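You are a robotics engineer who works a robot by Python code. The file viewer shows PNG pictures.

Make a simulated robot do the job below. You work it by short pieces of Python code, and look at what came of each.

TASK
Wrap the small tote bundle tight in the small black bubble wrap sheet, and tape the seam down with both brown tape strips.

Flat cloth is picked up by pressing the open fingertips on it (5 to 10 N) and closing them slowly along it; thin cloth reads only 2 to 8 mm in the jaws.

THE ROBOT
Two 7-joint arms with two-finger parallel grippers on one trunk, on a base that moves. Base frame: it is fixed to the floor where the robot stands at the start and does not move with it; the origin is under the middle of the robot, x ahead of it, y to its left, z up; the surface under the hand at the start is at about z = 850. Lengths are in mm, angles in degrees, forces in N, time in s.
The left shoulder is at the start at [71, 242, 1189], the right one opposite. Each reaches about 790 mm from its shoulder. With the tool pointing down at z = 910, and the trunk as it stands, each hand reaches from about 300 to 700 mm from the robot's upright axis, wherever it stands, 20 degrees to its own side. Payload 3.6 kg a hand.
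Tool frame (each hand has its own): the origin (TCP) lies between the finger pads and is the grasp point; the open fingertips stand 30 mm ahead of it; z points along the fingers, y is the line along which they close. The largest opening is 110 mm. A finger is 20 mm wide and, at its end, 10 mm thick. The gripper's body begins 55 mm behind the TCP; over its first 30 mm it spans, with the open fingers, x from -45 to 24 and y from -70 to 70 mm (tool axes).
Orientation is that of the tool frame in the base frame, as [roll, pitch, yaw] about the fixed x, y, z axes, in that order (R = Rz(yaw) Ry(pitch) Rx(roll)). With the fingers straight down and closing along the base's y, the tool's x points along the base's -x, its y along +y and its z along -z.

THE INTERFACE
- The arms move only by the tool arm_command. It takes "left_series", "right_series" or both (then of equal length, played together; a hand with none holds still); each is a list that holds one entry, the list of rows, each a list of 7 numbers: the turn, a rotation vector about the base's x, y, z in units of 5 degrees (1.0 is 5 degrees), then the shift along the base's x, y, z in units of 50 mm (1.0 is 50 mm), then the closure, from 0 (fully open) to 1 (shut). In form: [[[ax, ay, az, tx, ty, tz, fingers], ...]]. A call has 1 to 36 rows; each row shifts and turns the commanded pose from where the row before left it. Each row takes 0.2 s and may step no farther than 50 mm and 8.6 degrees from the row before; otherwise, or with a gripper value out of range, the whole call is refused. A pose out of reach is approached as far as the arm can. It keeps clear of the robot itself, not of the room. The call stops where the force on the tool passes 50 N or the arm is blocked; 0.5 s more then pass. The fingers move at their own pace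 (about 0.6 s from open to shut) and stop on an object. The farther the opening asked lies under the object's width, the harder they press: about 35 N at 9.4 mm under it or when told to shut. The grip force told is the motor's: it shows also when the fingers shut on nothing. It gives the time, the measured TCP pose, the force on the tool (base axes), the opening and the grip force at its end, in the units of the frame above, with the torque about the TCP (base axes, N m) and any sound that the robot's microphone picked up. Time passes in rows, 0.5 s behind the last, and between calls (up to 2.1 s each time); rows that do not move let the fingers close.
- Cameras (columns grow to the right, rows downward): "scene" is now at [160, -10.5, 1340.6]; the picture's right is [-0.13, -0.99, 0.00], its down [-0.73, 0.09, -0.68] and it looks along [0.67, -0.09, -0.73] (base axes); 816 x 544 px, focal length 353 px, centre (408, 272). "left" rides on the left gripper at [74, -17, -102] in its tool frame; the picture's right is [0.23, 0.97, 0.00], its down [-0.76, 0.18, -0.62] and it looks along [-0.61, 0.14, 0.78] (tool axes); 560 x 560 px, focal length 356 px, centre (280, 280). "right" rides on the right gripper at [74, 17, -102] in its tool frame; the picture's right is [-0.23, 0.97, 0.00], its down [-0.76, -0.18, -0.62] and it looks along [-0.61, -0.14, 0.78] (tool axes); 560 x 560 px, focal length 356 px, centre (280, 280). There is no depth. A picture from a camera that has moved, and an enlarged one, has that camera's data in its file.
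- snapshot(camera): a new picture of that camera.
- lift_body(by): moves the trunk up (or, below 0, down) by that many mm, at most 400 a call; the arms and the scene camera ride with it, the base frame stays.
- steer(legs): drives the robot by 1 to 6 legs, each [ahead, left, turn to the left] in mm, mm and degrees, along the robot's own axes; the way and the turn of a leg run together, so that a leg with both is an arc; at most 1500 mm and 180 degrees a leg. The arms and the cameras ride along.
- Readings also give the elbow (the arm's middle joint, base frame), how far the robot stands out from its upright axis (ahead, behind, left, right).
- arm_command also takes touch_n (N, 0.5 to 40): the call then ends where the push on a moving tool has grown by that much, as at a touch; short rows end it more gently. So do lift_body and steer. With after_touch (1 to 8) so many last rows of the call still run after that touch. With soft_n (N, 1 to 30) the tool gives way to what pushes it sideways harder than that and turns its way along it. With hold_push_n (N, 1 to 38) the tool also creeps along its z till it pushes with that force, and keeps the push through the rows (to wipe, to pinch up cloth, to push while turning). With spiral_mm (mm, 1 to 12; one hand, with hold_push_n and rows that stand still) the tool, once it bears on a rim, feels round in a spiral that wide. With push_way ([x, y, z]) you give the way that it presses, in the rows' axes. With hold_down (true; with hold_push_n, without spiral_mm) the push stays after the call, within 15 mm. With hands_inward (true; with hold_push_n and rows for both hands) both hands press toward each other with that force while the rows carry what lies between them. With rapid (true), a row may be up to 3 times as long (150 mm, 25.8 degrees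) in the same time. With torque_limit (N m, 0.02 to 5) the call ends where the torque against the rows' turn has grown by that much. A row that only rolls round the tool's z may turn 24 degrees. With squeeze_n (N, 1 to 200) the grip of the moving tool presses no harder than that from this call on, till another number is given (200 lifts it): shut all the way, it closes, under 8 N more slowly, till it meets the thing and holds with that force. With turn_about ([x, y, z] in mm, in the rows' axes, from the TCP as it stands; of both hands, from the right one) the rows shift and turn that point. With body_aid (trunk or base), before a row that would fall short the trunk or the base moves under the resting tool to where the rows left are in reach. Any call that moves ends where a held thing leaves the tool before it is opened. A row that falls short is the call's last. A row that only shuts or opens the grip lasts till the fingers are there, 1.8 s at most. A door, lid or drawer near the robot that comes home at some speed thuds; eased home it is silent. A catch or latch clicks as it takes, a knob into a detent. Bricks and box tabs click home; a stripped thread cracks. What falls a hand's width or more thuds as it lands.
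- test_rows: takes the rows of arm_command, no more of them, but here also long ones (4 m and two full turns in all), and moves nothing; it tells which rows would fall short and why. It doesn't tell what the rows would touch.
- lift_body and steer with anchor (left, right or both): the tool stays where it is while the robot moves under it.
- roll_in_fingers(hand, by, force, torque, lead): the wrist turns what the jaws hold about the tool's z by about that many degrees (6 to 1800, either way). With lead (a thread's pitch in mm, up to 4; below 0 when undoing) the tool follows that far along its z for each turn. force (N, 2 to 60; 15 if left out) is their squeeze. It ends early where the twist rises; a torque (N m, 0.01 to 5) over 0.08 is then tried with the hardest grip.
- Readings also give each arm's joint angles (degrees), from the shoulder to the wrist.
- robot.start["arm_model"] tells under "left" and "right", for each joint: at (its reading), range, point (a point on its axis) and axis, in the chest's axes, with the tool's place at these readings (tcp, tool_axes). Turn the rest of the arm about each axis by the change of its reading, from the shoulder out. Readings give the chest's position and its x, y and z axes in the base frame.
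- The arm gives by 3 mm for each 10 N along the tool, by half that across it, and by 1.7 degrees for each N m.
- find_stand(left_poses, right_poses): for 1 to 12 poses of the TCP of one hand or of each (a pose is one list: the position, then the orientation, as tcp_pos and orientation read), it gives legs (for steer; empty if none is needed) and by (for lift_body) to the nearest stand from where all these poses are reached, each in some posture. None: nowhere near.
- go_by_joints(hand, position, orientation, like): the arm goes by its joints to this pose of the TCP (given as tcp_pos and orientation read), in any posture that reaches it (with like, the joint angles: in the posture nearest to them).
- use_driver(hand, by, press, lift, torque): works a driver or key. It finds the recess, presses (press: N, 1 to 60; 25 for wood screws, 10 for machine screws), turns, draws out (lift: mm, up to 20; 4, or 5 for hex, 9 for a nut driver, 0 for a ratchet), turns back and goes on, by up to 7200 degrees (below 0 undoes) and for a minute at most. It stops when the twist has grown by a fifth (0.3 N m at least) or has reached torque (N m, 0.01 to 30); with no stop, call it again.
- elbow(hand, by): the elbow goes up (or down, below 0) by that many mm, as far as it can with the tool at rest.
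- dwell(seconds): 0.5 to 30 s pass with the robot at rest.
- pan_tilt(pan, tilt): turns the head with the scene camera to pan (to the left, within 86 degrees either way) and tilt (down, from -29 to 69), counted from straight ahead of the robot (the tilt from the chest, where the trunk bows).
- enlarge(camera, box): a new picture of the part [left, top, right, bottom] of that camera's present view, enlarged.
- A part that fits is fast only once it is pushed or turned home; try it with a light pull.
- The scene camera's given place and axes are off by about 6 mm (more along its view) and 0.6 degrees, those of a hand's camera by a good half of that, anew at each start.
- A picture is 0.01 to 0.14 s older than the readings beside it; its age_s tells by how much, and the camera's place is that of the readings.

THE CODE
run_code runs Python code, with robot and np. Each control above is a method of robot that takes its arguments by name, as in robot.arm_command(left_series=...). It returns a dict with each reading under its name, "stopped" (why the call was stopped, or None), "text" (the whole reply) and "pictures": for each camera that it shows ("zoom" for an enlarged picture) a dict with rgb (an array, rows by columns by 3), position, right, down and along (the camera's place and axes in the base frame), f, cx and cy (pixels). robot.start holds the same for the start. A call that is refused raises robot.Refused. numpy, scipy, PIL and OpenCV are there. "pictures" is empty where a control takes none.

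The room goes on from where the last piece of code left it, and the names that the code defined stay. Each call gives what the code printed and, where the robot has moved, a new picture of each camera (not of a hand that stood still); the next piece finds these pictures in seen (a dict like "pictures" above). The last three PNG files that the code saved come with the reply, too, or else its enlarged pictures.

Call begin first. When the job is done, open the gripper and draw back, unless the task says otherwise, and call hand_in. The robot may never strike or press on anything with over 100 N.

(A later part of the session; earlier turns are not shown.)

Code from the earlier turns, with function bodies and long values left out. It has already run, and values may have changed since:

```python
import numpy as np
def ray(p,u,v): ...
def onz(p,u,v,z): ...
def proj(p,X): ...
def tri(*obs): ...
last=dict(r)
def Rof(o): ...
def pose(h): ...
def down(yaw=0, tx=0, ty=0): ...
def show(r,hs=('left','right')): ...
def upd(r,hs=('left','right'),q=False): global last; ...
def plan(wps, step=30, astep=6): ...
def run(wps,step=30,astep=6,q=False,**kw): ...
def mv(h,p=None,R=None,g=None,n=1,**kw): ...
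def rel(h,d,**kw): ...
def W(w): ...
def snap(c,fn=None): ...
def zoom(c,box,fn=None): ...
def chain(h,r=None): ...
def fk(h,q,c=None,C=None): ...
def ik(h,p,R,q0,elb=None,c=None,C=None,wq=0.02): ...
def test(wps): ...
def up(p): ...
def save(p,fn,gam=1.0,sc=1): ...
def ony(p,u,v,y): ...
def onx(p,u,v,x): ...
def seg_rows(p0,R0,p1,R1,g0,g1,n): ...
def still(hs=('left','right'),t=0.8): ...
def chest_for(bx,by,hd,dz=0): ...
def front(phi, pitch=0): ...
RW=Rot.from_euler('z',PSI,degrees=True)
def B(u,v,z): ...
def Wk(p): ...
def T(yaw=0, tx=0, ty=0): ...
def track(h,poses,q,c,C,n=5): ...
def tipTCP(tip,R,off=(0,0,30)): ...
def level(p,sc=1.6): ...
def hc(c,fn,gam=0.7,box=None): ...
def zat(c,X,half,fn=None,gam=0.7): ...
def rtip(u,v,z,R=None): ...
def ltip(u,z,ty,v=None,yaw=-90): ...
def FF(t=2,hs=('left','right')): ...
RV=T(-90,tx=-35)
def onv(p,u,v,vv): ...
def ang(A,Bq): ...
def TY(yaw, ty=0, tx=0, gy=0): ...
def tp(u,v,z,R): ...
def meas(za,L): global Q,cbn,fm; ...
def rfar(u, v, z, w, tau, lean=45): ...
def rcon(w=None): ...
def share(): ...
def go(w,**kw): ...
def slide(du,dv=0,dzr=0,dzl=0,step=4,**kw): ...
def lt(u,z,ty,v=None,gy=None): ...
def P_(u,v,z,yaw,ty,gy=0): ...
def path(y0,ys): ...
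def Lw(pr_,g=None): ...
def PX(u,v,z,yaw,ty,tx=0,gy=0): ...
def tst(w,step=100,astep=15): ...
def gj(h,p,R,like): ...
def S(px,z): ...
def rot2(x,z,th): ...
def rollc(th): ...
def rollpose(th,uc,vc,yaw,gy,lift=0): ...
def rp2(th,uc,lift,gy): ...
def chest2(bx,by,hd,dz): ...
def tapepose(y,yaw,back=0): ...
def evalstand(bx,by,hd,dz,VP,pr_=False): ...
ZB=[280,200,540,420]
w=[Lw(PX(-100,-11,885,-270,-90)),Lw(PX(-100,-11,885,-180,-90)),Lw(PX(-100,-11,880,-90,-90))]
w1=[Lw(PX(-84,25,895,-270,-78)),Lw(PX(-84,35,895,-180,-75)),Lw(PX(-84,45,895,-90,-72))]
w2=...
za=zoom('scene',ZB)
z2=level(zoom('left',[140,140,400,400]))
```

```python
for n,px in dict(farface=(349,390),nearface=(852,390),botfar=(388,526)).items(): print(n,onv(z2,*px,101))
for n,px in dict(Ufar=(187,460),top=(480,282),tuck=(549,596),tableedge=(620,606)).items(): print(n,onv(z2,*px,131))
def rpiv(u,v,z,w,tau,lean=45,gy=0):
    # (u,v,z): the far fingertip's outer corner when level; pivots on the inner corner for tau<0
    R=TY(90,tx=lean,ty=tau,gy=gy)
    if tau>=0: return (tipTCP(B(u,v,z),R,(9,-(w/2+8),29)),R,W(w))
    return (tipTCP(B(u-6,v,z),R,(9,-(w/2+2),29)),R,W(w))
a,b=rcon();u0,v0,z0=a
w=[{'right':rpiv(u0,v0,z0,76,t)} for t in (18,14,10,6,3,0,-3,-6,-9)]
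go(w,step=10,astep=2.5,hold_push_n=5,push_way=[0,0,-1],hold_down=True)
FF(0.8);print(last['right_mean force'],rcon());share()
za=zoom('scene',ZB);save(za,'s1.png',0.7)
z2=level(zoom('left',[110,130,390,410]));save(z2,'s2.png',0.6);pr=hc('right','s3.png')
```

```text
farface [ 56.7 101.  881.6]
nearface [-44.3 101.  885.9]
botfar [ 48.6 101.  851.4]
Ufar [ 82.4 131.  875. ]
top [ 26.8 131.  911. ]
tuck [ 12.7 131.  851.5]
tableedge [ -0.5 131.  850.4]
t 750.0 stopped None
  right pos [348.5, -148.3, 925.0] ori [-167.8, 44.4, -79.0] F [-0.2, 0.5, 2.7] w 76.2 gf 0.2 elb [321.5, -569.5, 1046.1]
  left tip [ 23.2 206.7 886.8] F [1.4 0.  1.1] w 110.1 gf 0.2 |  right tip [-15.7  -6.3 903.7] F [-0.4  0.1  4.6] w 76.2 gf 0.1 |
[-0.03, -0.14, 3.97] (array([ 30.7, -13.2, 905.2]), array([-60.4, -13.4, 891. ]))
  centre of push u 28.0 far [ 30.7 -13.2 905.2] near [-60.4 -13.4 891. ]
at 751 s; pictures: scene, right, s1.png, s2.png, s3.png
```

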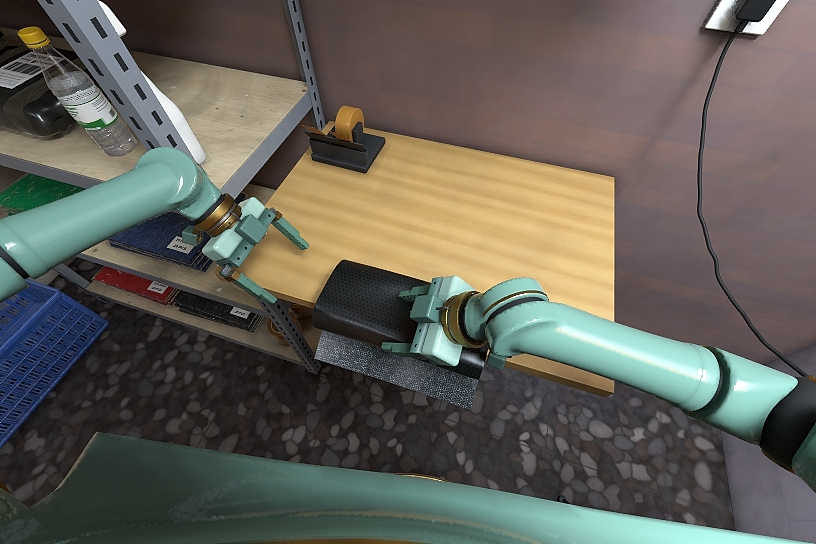

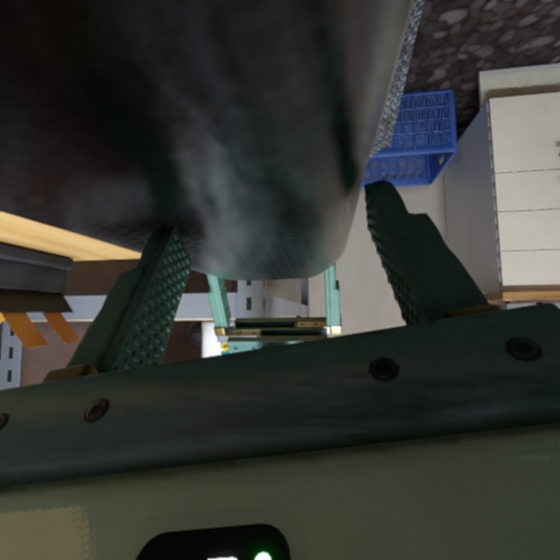

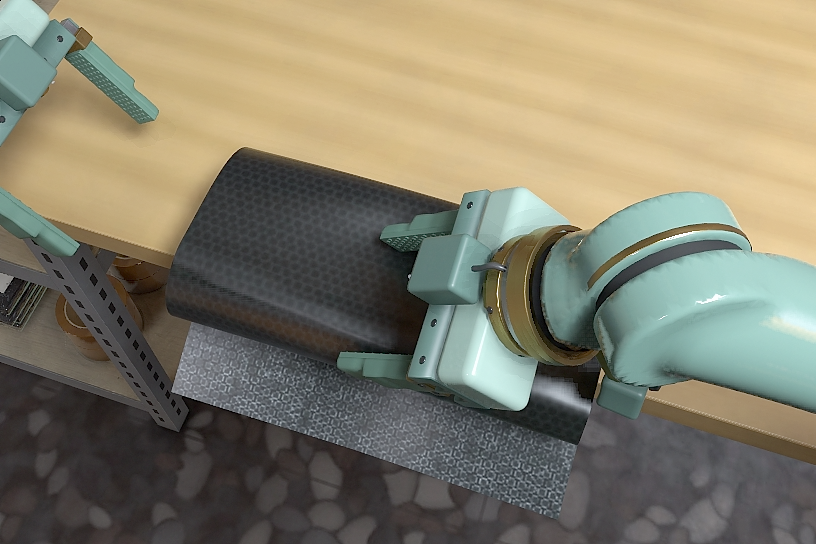

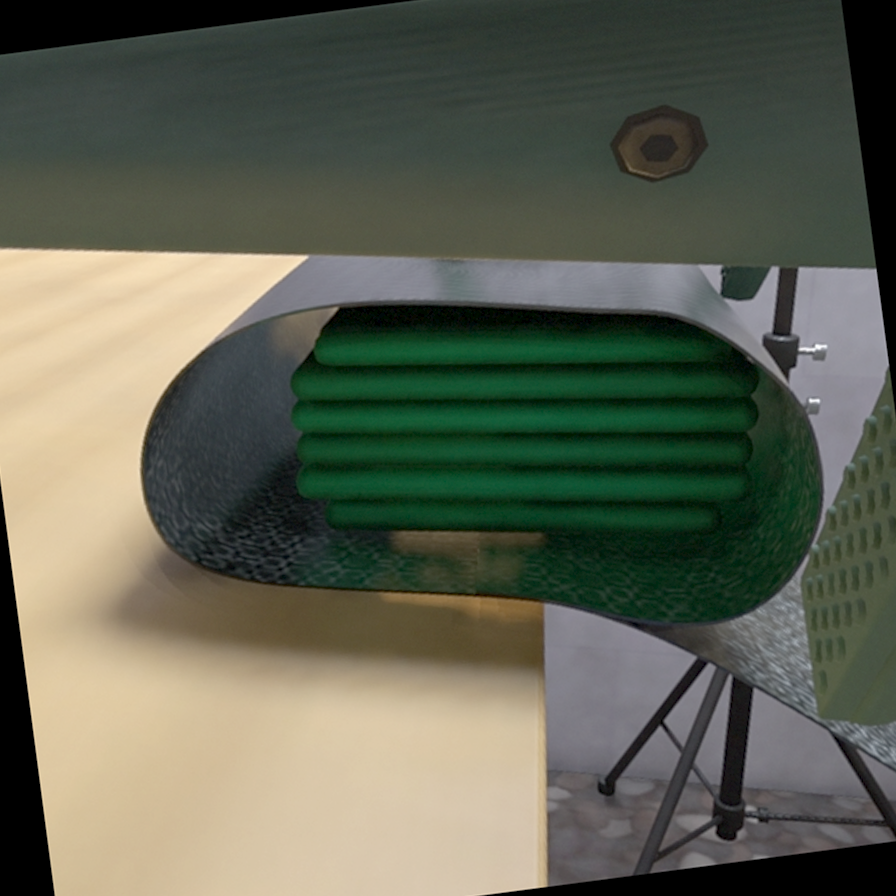

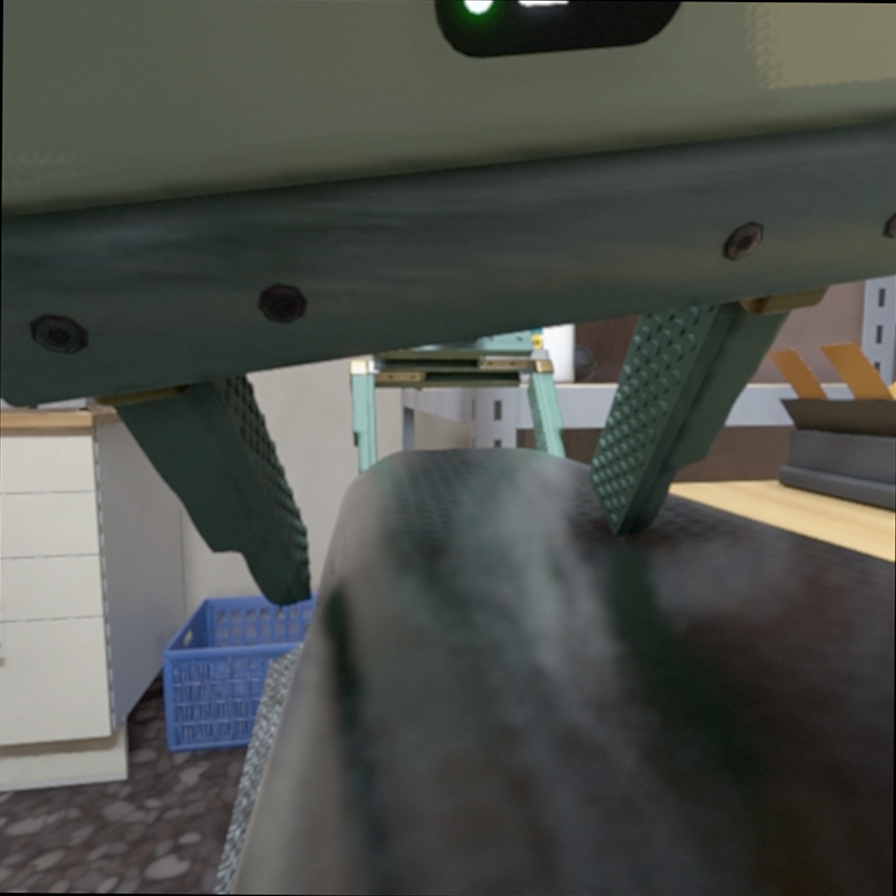

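```python
go([{'right':rpiv(u0-0.5,v0-0.5,z0,71.5,-11),'n':3}],q=True,hold_push_n=5,push_way=[0,0,-1])
FF(0.6);print(last['right_mean force'],rcon())
p,R=pose('right')
go([{'right':(p+RW.apply([20,0,0]),R,None)}],step=2,q=True,hold_push_n=7,push_way=[0,0,-1],hold_down=True)
FF(0.8);print(last['right_mean force'],rcon());share()
za=zoom('scene',ZB);save(za,'s1.png',0.7)
z2=level(zoom('left',[130,130,410,410]));save(z2,'s2.png',0.6);pr=hc('right','s3.png')
```

```text
left tip [ 23.3 206.7 886.7] F [ 0.6 -0.4  0.9] w 110.1 gf 0.1 |  right tip [-14.8  -4.  903.3] F [-0.8 -0.1  4.9] w 71.5 gf 1.5 |
[-0.4, -0.12, 5.25] (array([ 29.2, -11.3, 905.9]), array([-56.8, -10.8, 889.5]))
  left tip [ 25.5 207.3 886. ] F [-0.9 -1.   0.3] w 110.1 gf 0.1 |  right tip [  4.2  -3.2 902.1] F [-1.6 -0.4  7.9] w 71.5 gf 1.8 |
[-1.4, 0.48, 6.42] (array([ 48.2, -10.5, 904.9]), array([-37.7, -10.1, 888.3]))
  centre of push u 23.7 far [ 48.2 -10.5 904.9] near [-37.7 -10.1 888.3]
at 756 s; pictures: scene, right, s1.png, s2.png, s3.png
```

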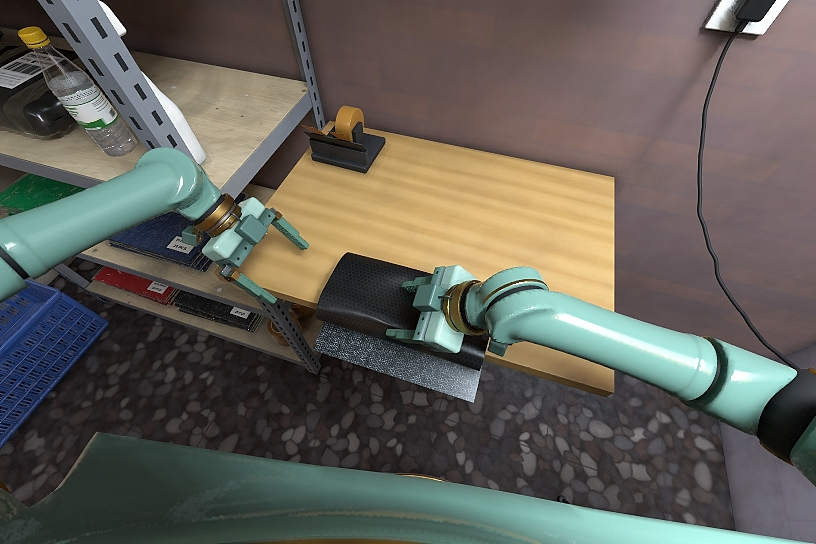

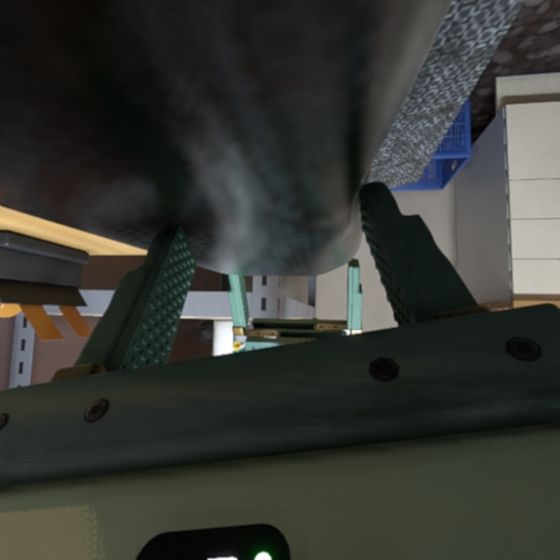

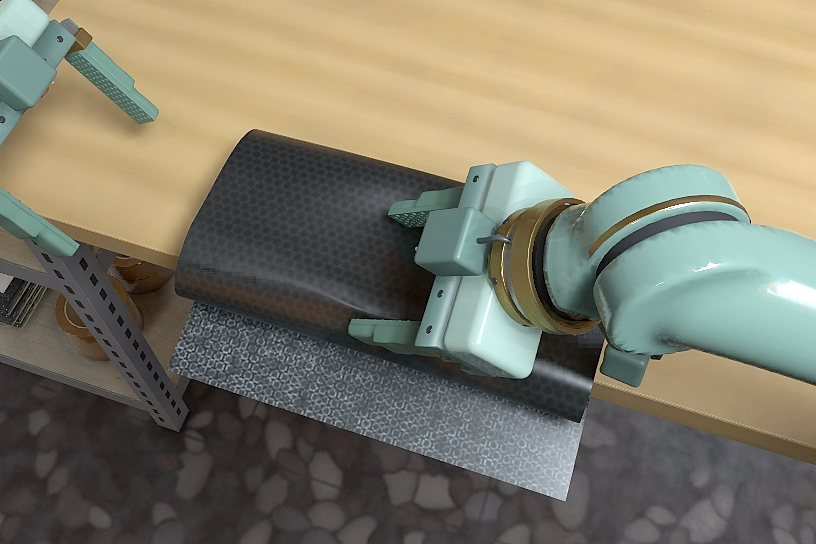

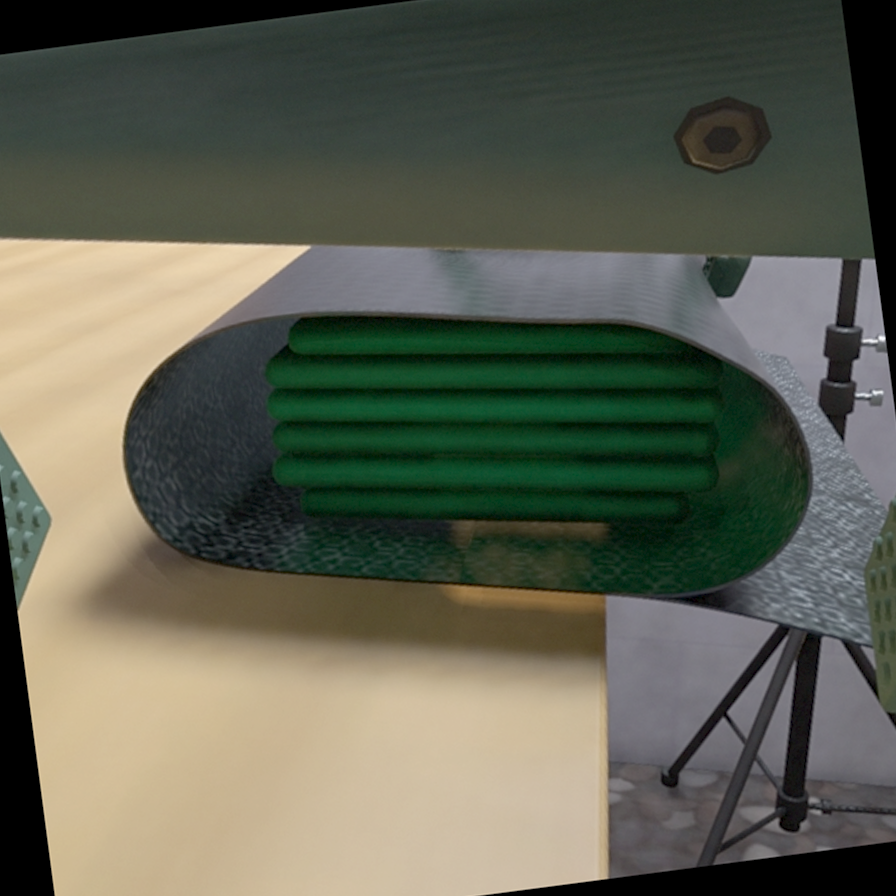

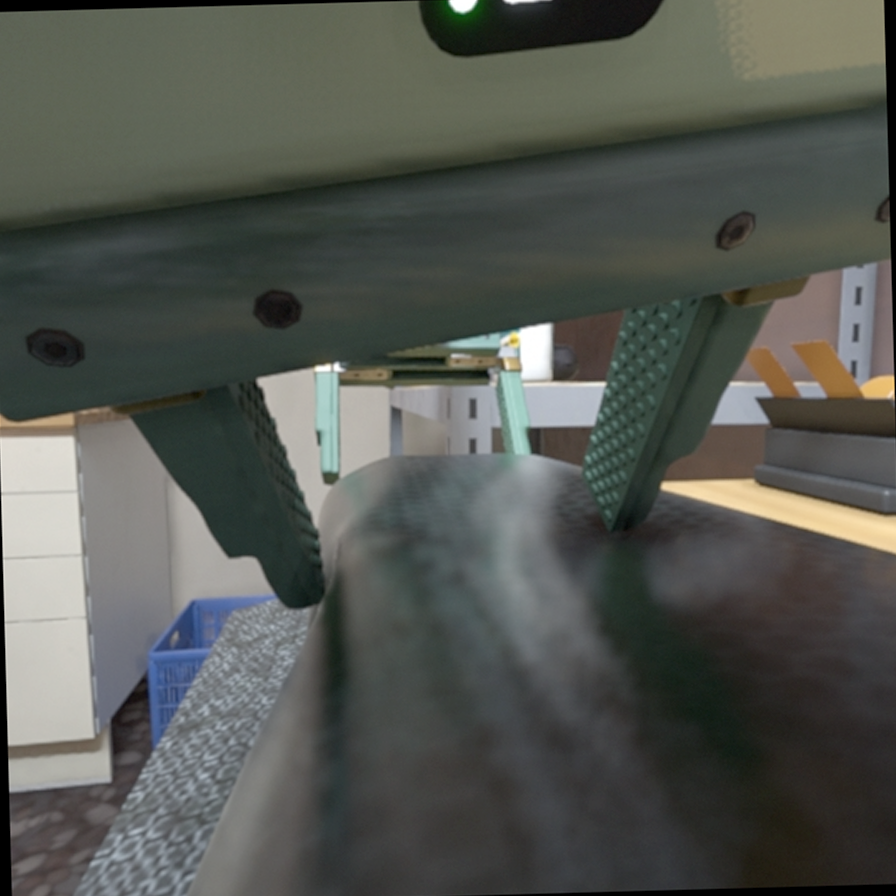

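```python
p,R=pose('right')
go([{'right':(p+RW.apply([20,1,0]),R,None)}],step=3,q=True,hold_push_n=4,push_way=[0,0,-1],hold_down=True)
FF(0.8);print(last['right_mean force'],rcon());share()
za=zoom('scene',ZB);save(za,'s1.png',0.7)
pl=hc('left','s2.png')
```

```text
left tip [ 25.7 207.3 885.9] F [0.3 0.9 0.2] w 110.1 gf 0.0 |  right tip [ 24.7  -2.4 903.1] F [-1.8 -0.3  3.4] w 71.5 gf 1.8 |
[-0.88, -0.24, 4.14] (array([ 68.7,  -9.7, 905.8]), array([-17.2,  -9.4, 889.3]))
  centre of push u 67.5 far [ 68.7  -9.7 905.8] near [-17.2  -9.4 889.3]
at 758 s; pictures: scene, right, s1.png, s2.png
```

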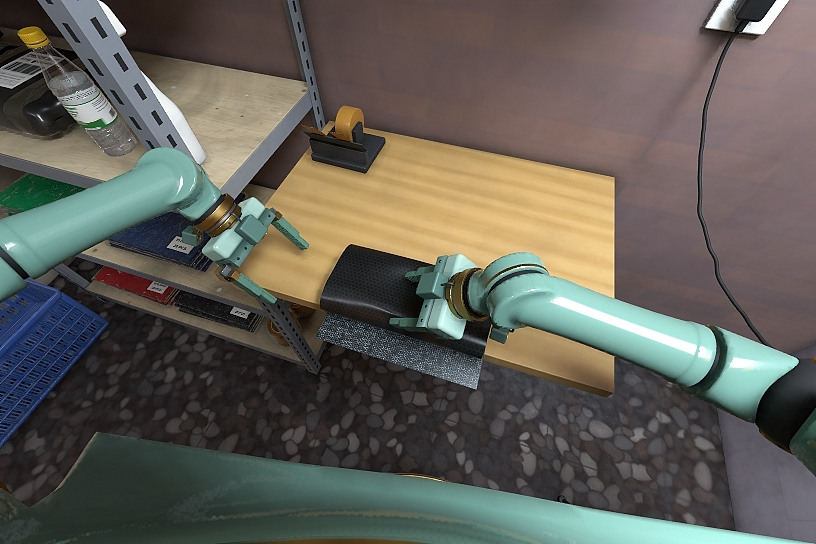

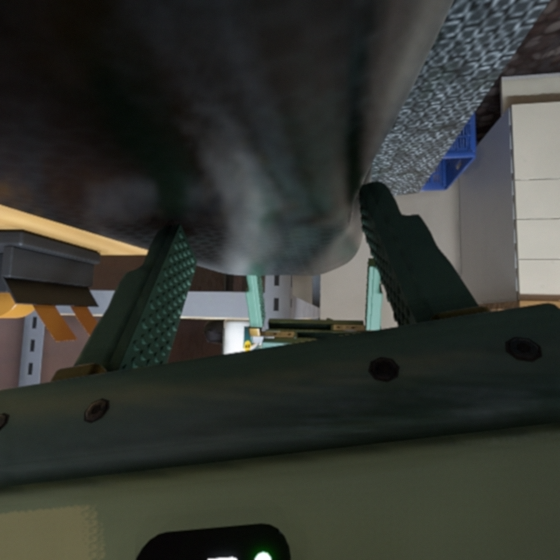

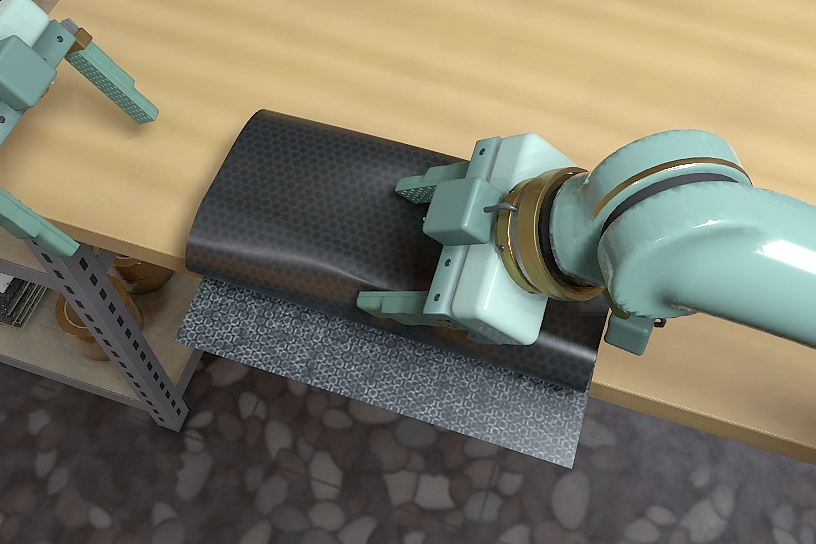

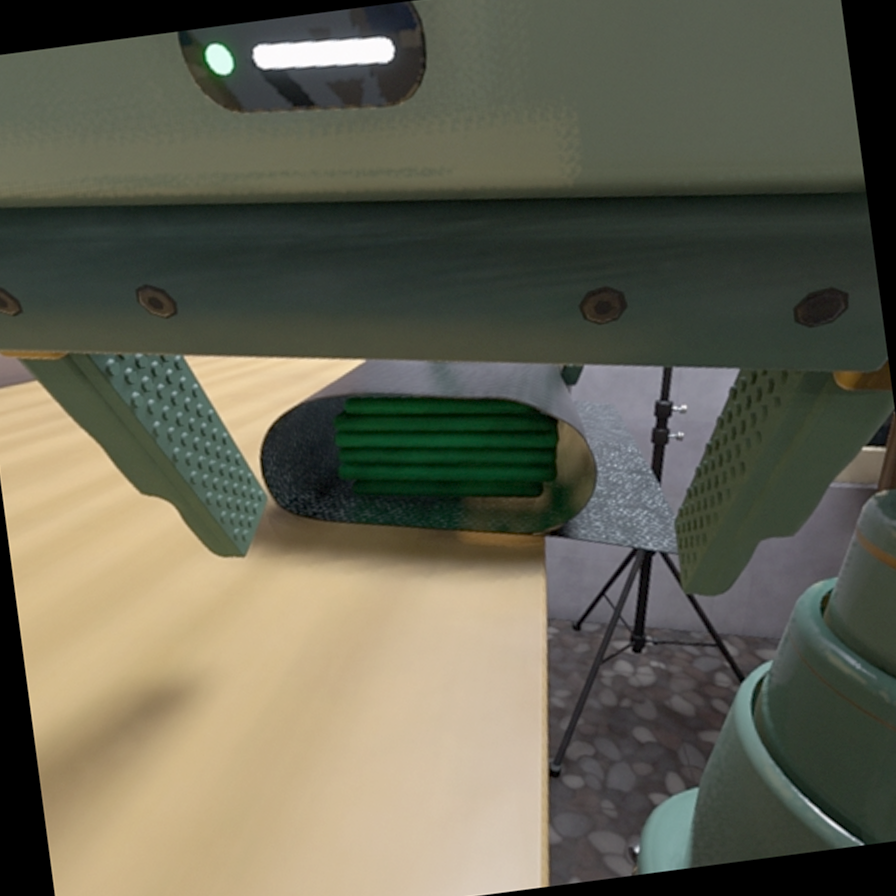

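```python
for z in (845,848): 
    a=S((176,340),z);b=S((572,468),z);print(z,a,b,ang(b,a)-90,np.linalg.norm(a-b),(a+b)/2)
for n,px in dict(farface=(336,440),nearface=(558,440)).items(): print(n,onv(pl,*px,101))
for n,px in dict(Ufar=(261,460),Unear=(597,470),tail=(680,554),tableedge=(545,536)).items(): print(n,onv(pl,*px,131))
print(S((203,276),850),S((589,392),850))
```

```text
845 [-55.5 125.4 845. ] [ -56.4 -151.6  845. ] -0.20000000000000284 277.0039405148992 [-55.9 -13.1 845. ]
848 [-56.4 124.2 848. ] [ -57.4 -151.3  848. ] -0.20000000000000284 275.5183991821415 [-56.9 -13.5 848. ]
farface [ 96.4 101.  877. ]
nearface [ -4.8 101.  881.4]
Ufar [118.8 131.  875.9]
Unear [-18.7 131.  878.7]
tail [-53.1 131.  845.5]
tableedge [ -0.4 131.  849.4]
[ -6.8 127.1 850. ] [  -6.1 -151.5  850. ]
at 758 s; pictures: none, as the robot has not moved
```

```python
VL=-2
w=[Lw(PX(-30,215,905,-90,0,-35),W(60)),Lw(PX(-95,200,885,-90,-30,-10),W(30)),Lw(PX(-95,110,865,-90,-60),W(26)),Lw(PX(-85,45,848,-90,-72)),Lw(PX(-76,VL,848,-90,-76))]
tst(w)
go(w,step=20,astep=5);print(last['left_joint angles'])
FF(0.6)
za=zoom('scene',ZB);save(za,'s1.png',0.7)
pl=hc('left','s2.png')
```

```text
9 every row is in reach
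0 1; 1 4; 2 7; 3 8; 4 9; 
t 763.6 stopped None
  left pos [261.7, -126.1, 854.7] ori [104.0, -0.2, 92.4] F [0.5, -1.3, 0.3] w 25.9 gf 0.1 elb [-43.4, 111.2, 985.5]
[-0.9, 32.1, -75.2, 111.2, -55.7, -77.2, 27.8]
  left tip [-75.6  -2.  847.4] F [ 0.7  0.2 -0.5] w 25.9 gf 0.1 |  right tip [ 24.9  -2.4 903.1] F [-0.6  0.   3.3] w 71.4 gf 1.3 |
at 764 s; pictures: scene, left, s1.png, s2.png
```

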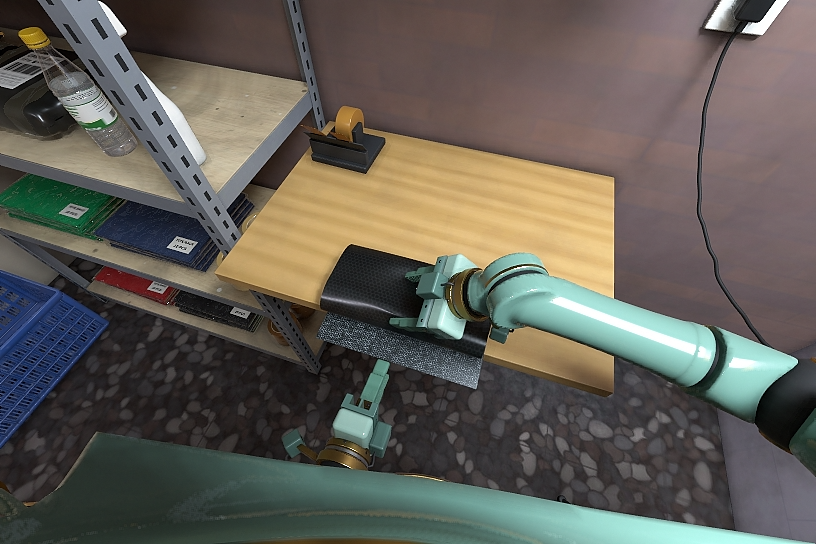

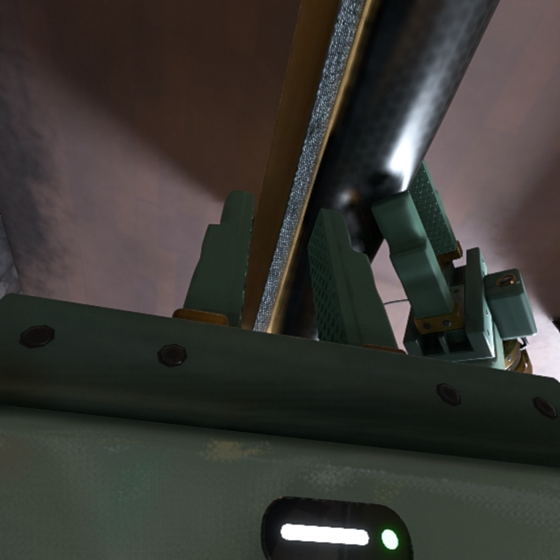

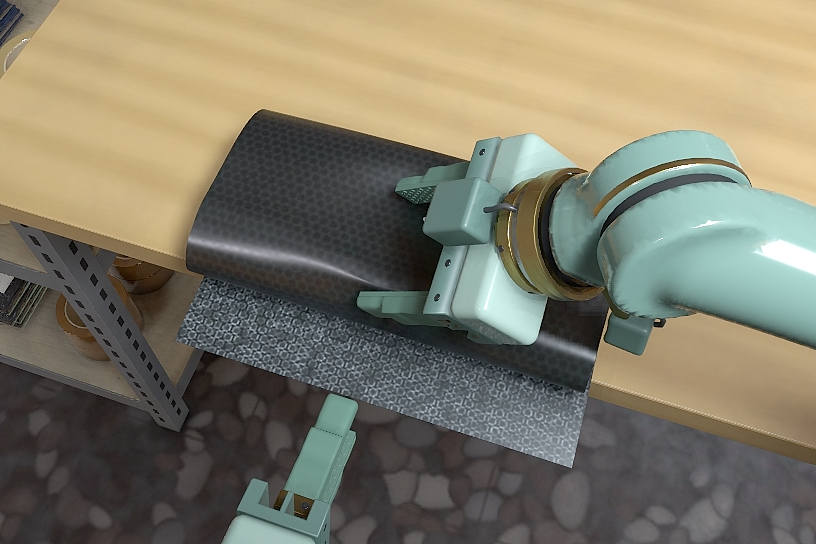

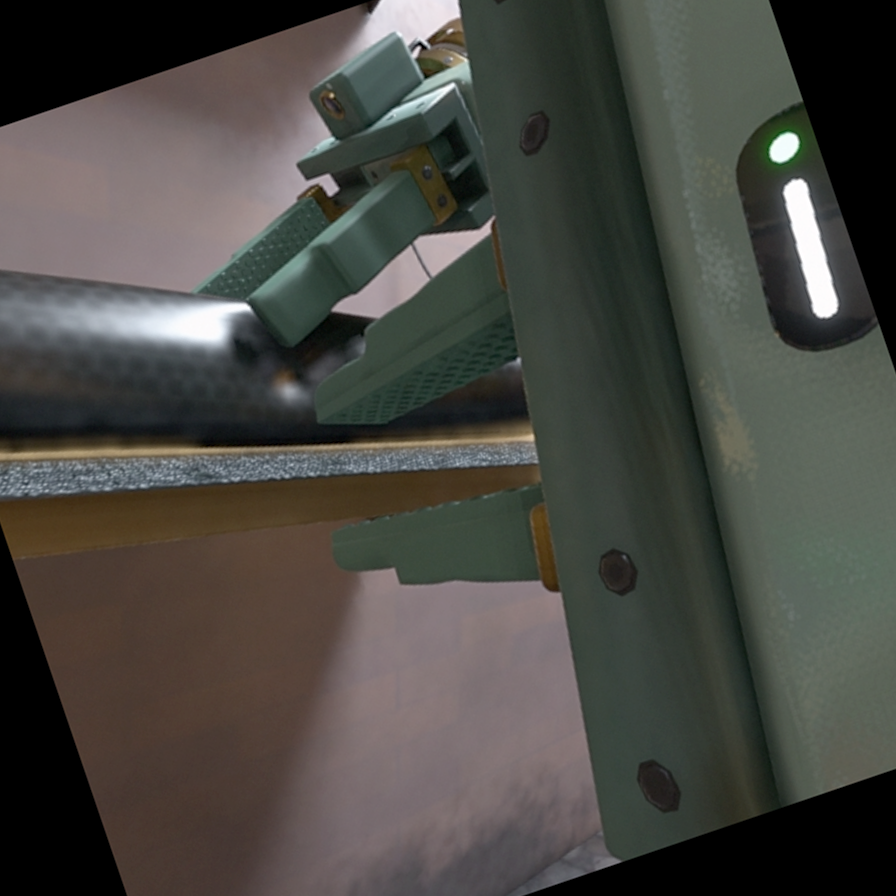

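```python
p,R=PX(-41.5,VL,846,-90,-80)
go([{'left':(p,R,W(22)),'step':5}],q=True)
mv('left',p,R,1.0,n=4,q=True)
FF(1)
za=zoom('scene',[340,310,440,400]);save(za,'s1.png',0.7)
pl=hc('left','s2.png');pr=hc('right','s3.png')
```

```text
left tip [-42.6  -2.4 845.4] F [ 0.2 -0.4  0.1] w 2.1 gf 35.0 |  right tip [ 24.9  -2.4 903.1] F [-1.3  0.8  5.2] w 71.4 gf 1.8 |
at 768 s; pictures: scene, left, s1.png, s2.png, s3.png
```

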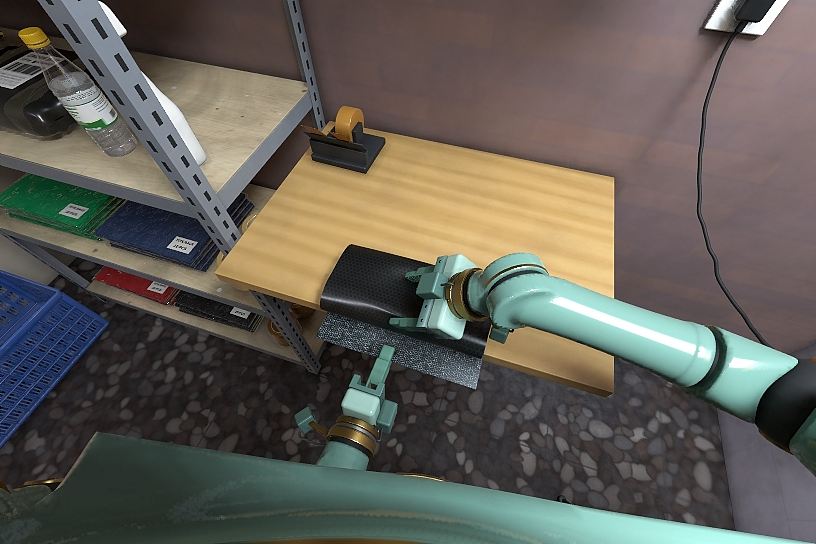

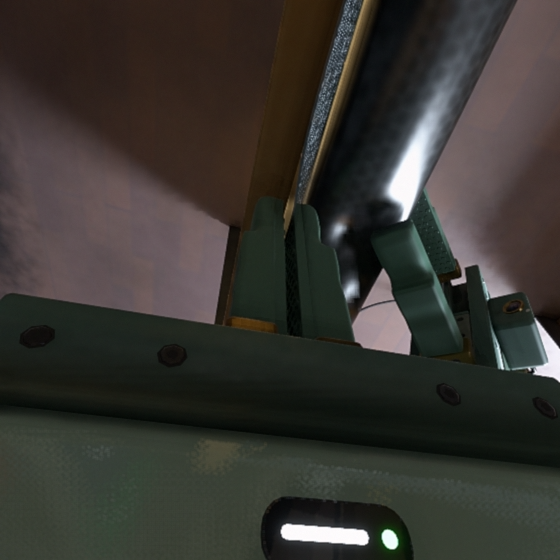

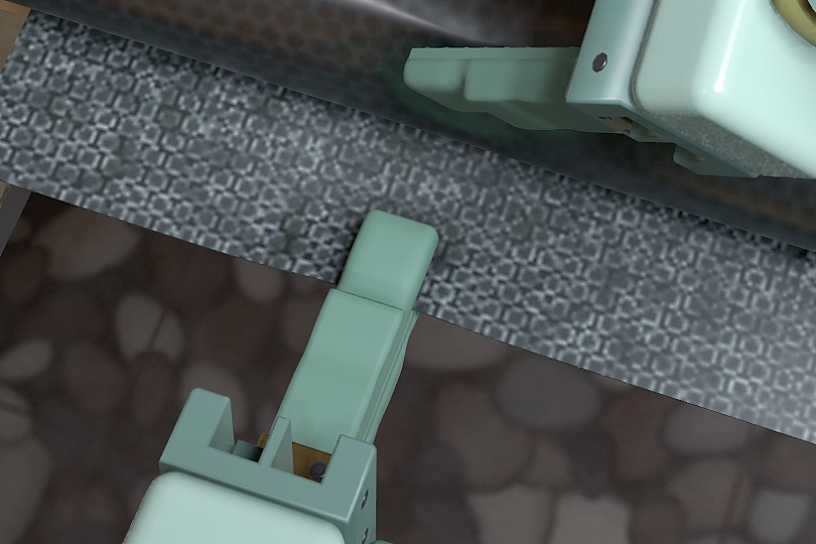

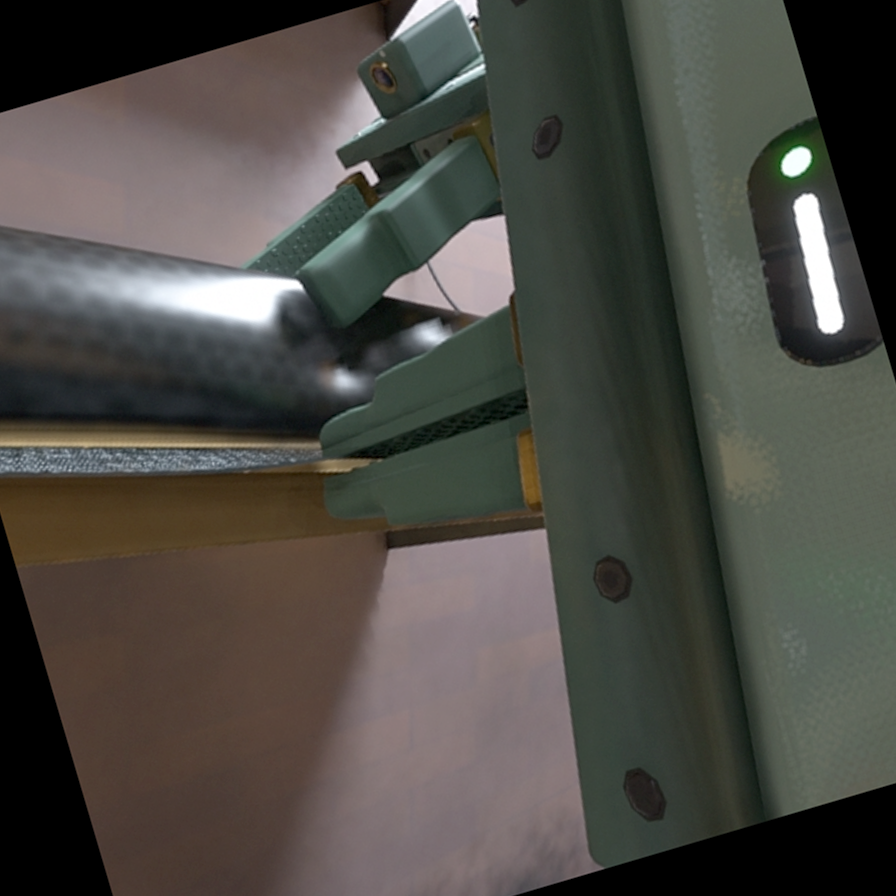

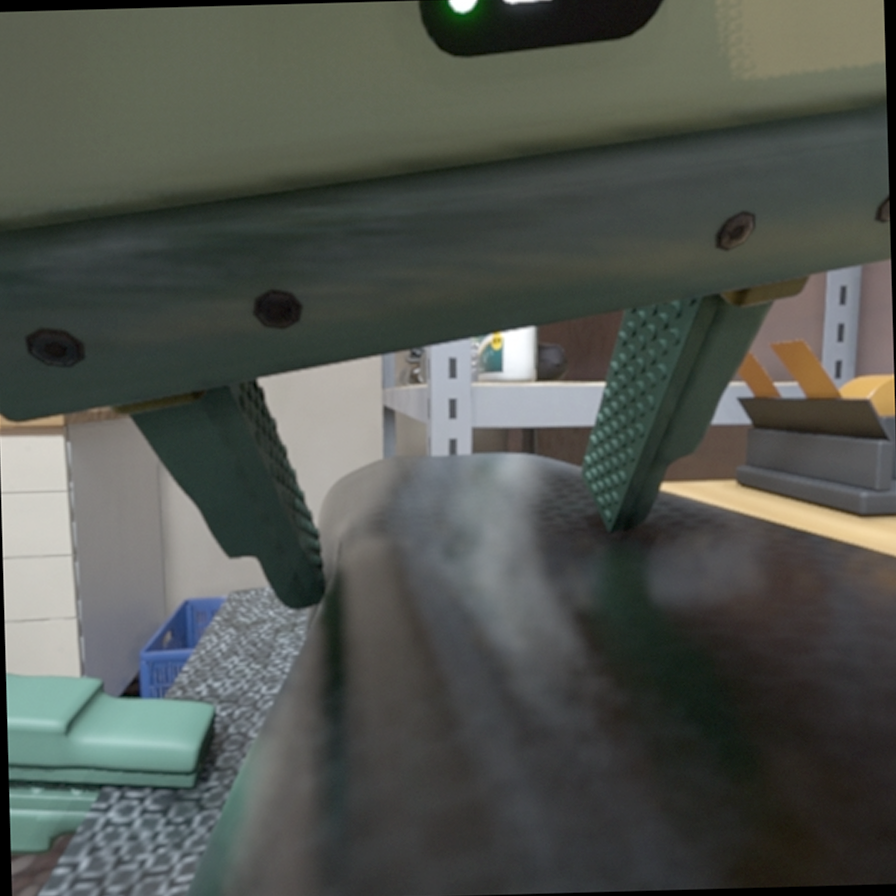

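```python
za0=zoom('scene',[300,225,420,345]);save(za0,'s0.png',0.55)
r=mv('right',None,None,None,n=4,hold_push_n=3,push_way=[0,0,-1],hold_down=True,q=True)
for u in (-46,-50,-54):
    go([Lw(PX(u,VL,851,-90,-78))],step=2,q=True);FF(0.8);print('    ',last['left_mean force'],last['right_mean force'])
za=zoom('scene',[300,225,420,345]);save(za,'s1.png',0.55)
pr=hc('right','s3.png')
```

```text
left tip [-43.7   0.8 850. ] F [ 2.2 -0.2  0.4] w 2.1 gf 34.9 |  right tip [ 24.8  -2.3 903.2] F [-0.8  0.2  3.7] w 71.4 gf 1.7 |
     [2.31, -0.53, -0.1] [-1.26, -0.12, 3.67]
  left tip [-48.9  -3.4 850.5] F [ 1.6 -0.3 -0.6] w 2.1 gf 34.5 |  right tip [ 24.8  -2.5 903.1] F [-1.   0.4  2.3] w 71.4 gf 0.6 |
     [2.28, 0.09, 0.1] [-1.0, -0.07, 3.42]
  left tip [-54.9  -3.3 851.2] F [ 2.4 -0.2  1. ] w 2.1 gf 35.2 |  right tip [ 24.6  -2.5 903.1] F [-2.2  0.4  2.9] w 71.4 gf 0.8 |
     [2.9, 0.28, 0.02] [-1.62, -0.35, 3.56]
at 775 s; pictures: scene, left, s0.png, s1.png, s3.png
```

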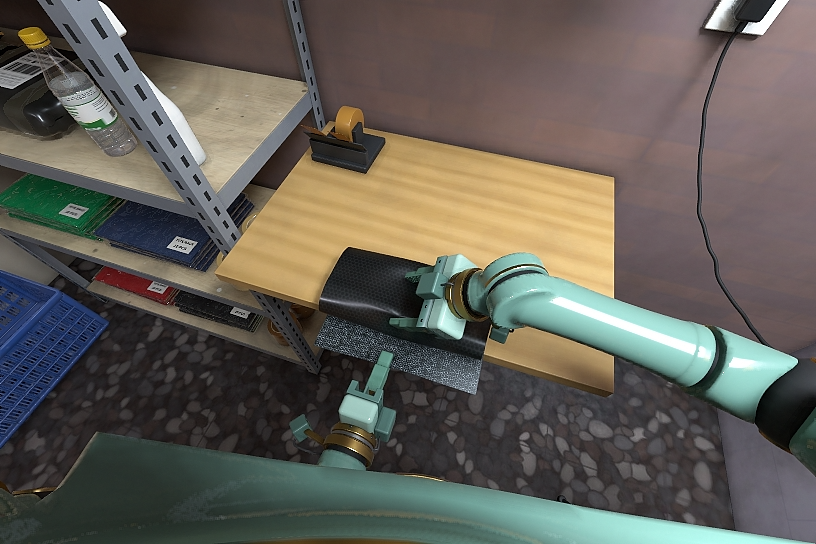

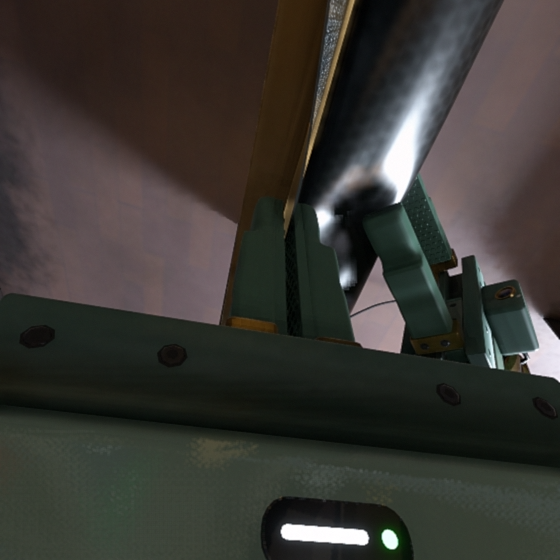

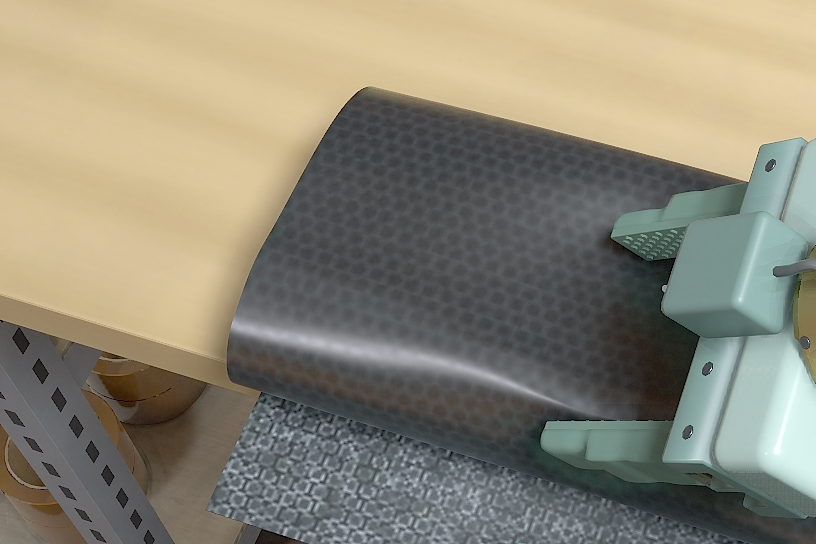

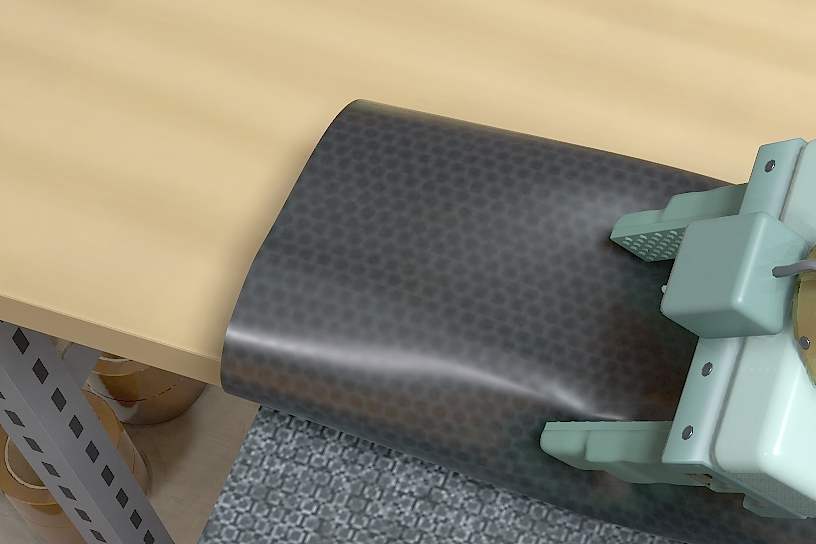

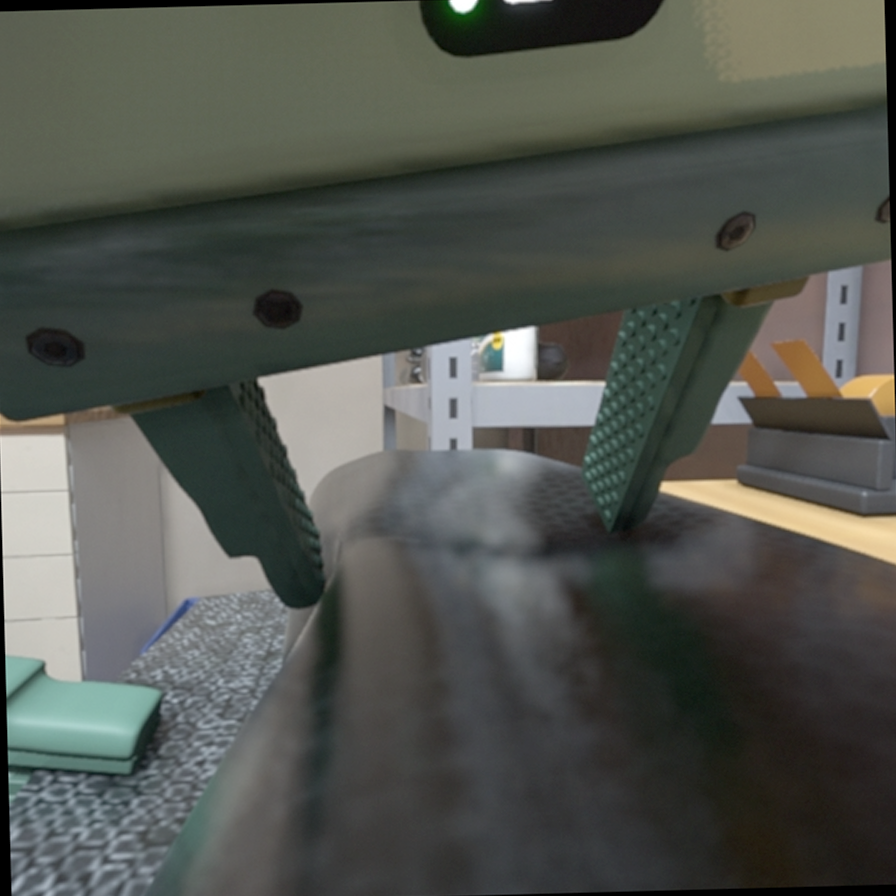

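```python
def rin(u,v,z,w,tau,lean=45,which=-1):
    # pose that puts the inner tip corner of the far (-1) or near (+1) finger at (u,v,z)
    R=TY(90,tx=lean,ty=tau);return (tipTCP(B(u,v,z),R,(9,which*(w/2+1),29)),R,W(w))
def rins():
    p,R=pose('right');w=last['right_grip_width'];return [Wk(p+R.apply((9,s*(w/2+1),29))) for s in (-1,1)]
go([Lw(PX(-53,VL,851,-90,-78))],step=2,q=True)
a,b=rins();print(a,b)
w=[{'right':rin(*a,ww,-11),'n':1} for ww in (75.5,79.5,83.5,87.5,91)]+[{'right':(None,None,None),'n':2}]
go(w,q=True,hold_push_n=3.5,push_way=[0,0,-1]);FF(0.5);print(rins())
w=[{'right':rin(*a,91,t,lean=l)} for t,l in ((-15,43),(-19,41),(-23,40),(-26,40))]
go(w,astep=2,step=4,q=True,hold_push_n=3.5,push_way=[0,0,-1],hold_down=True);FF(0.8);print(rins(),last['left_mean force'],last['right_mean force'])
za=zoom('scene',[300,225,420,345]);save(za,'s1.png',0.55)
pr=hc('right','s3.png');pl=hc('left','s2.png')
```

```text
[ 61.8  -9.6 904.3] [-10.3  -9.4 890.6]
  left tip [-53.5  -1.6 851.2] F [-0.5 -0.2  0.3] w 2.1 gf 35.0 |  right tip [ 15.5  -1.4 901.2] F [ 0.9 -0.6  3.6] w 91.1 gf 0.4 |
[array([ 62.3,  -8.4, 904.8]), array([-29. ,  -8.6, 886.4])]
  left tip [-53.5  -1.5 851.2] F [ 0.4  0.6 -0.6] w 2.1 gf 34.7 |  right tip [ 17.5  -2.3 888.8] F [-0.5 -0.8  2.6] w 91.1 gf 0.7 |
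[array([ 61.7,  -9.8, 904.5]), array([-22.2,  -9.9, 864.1])] [0.36, -0.1, -0.17] [-0.31, -0.13, 1.45]
at 781 s; pictures: scene, right, s1.png, s3.png, s2.png
```

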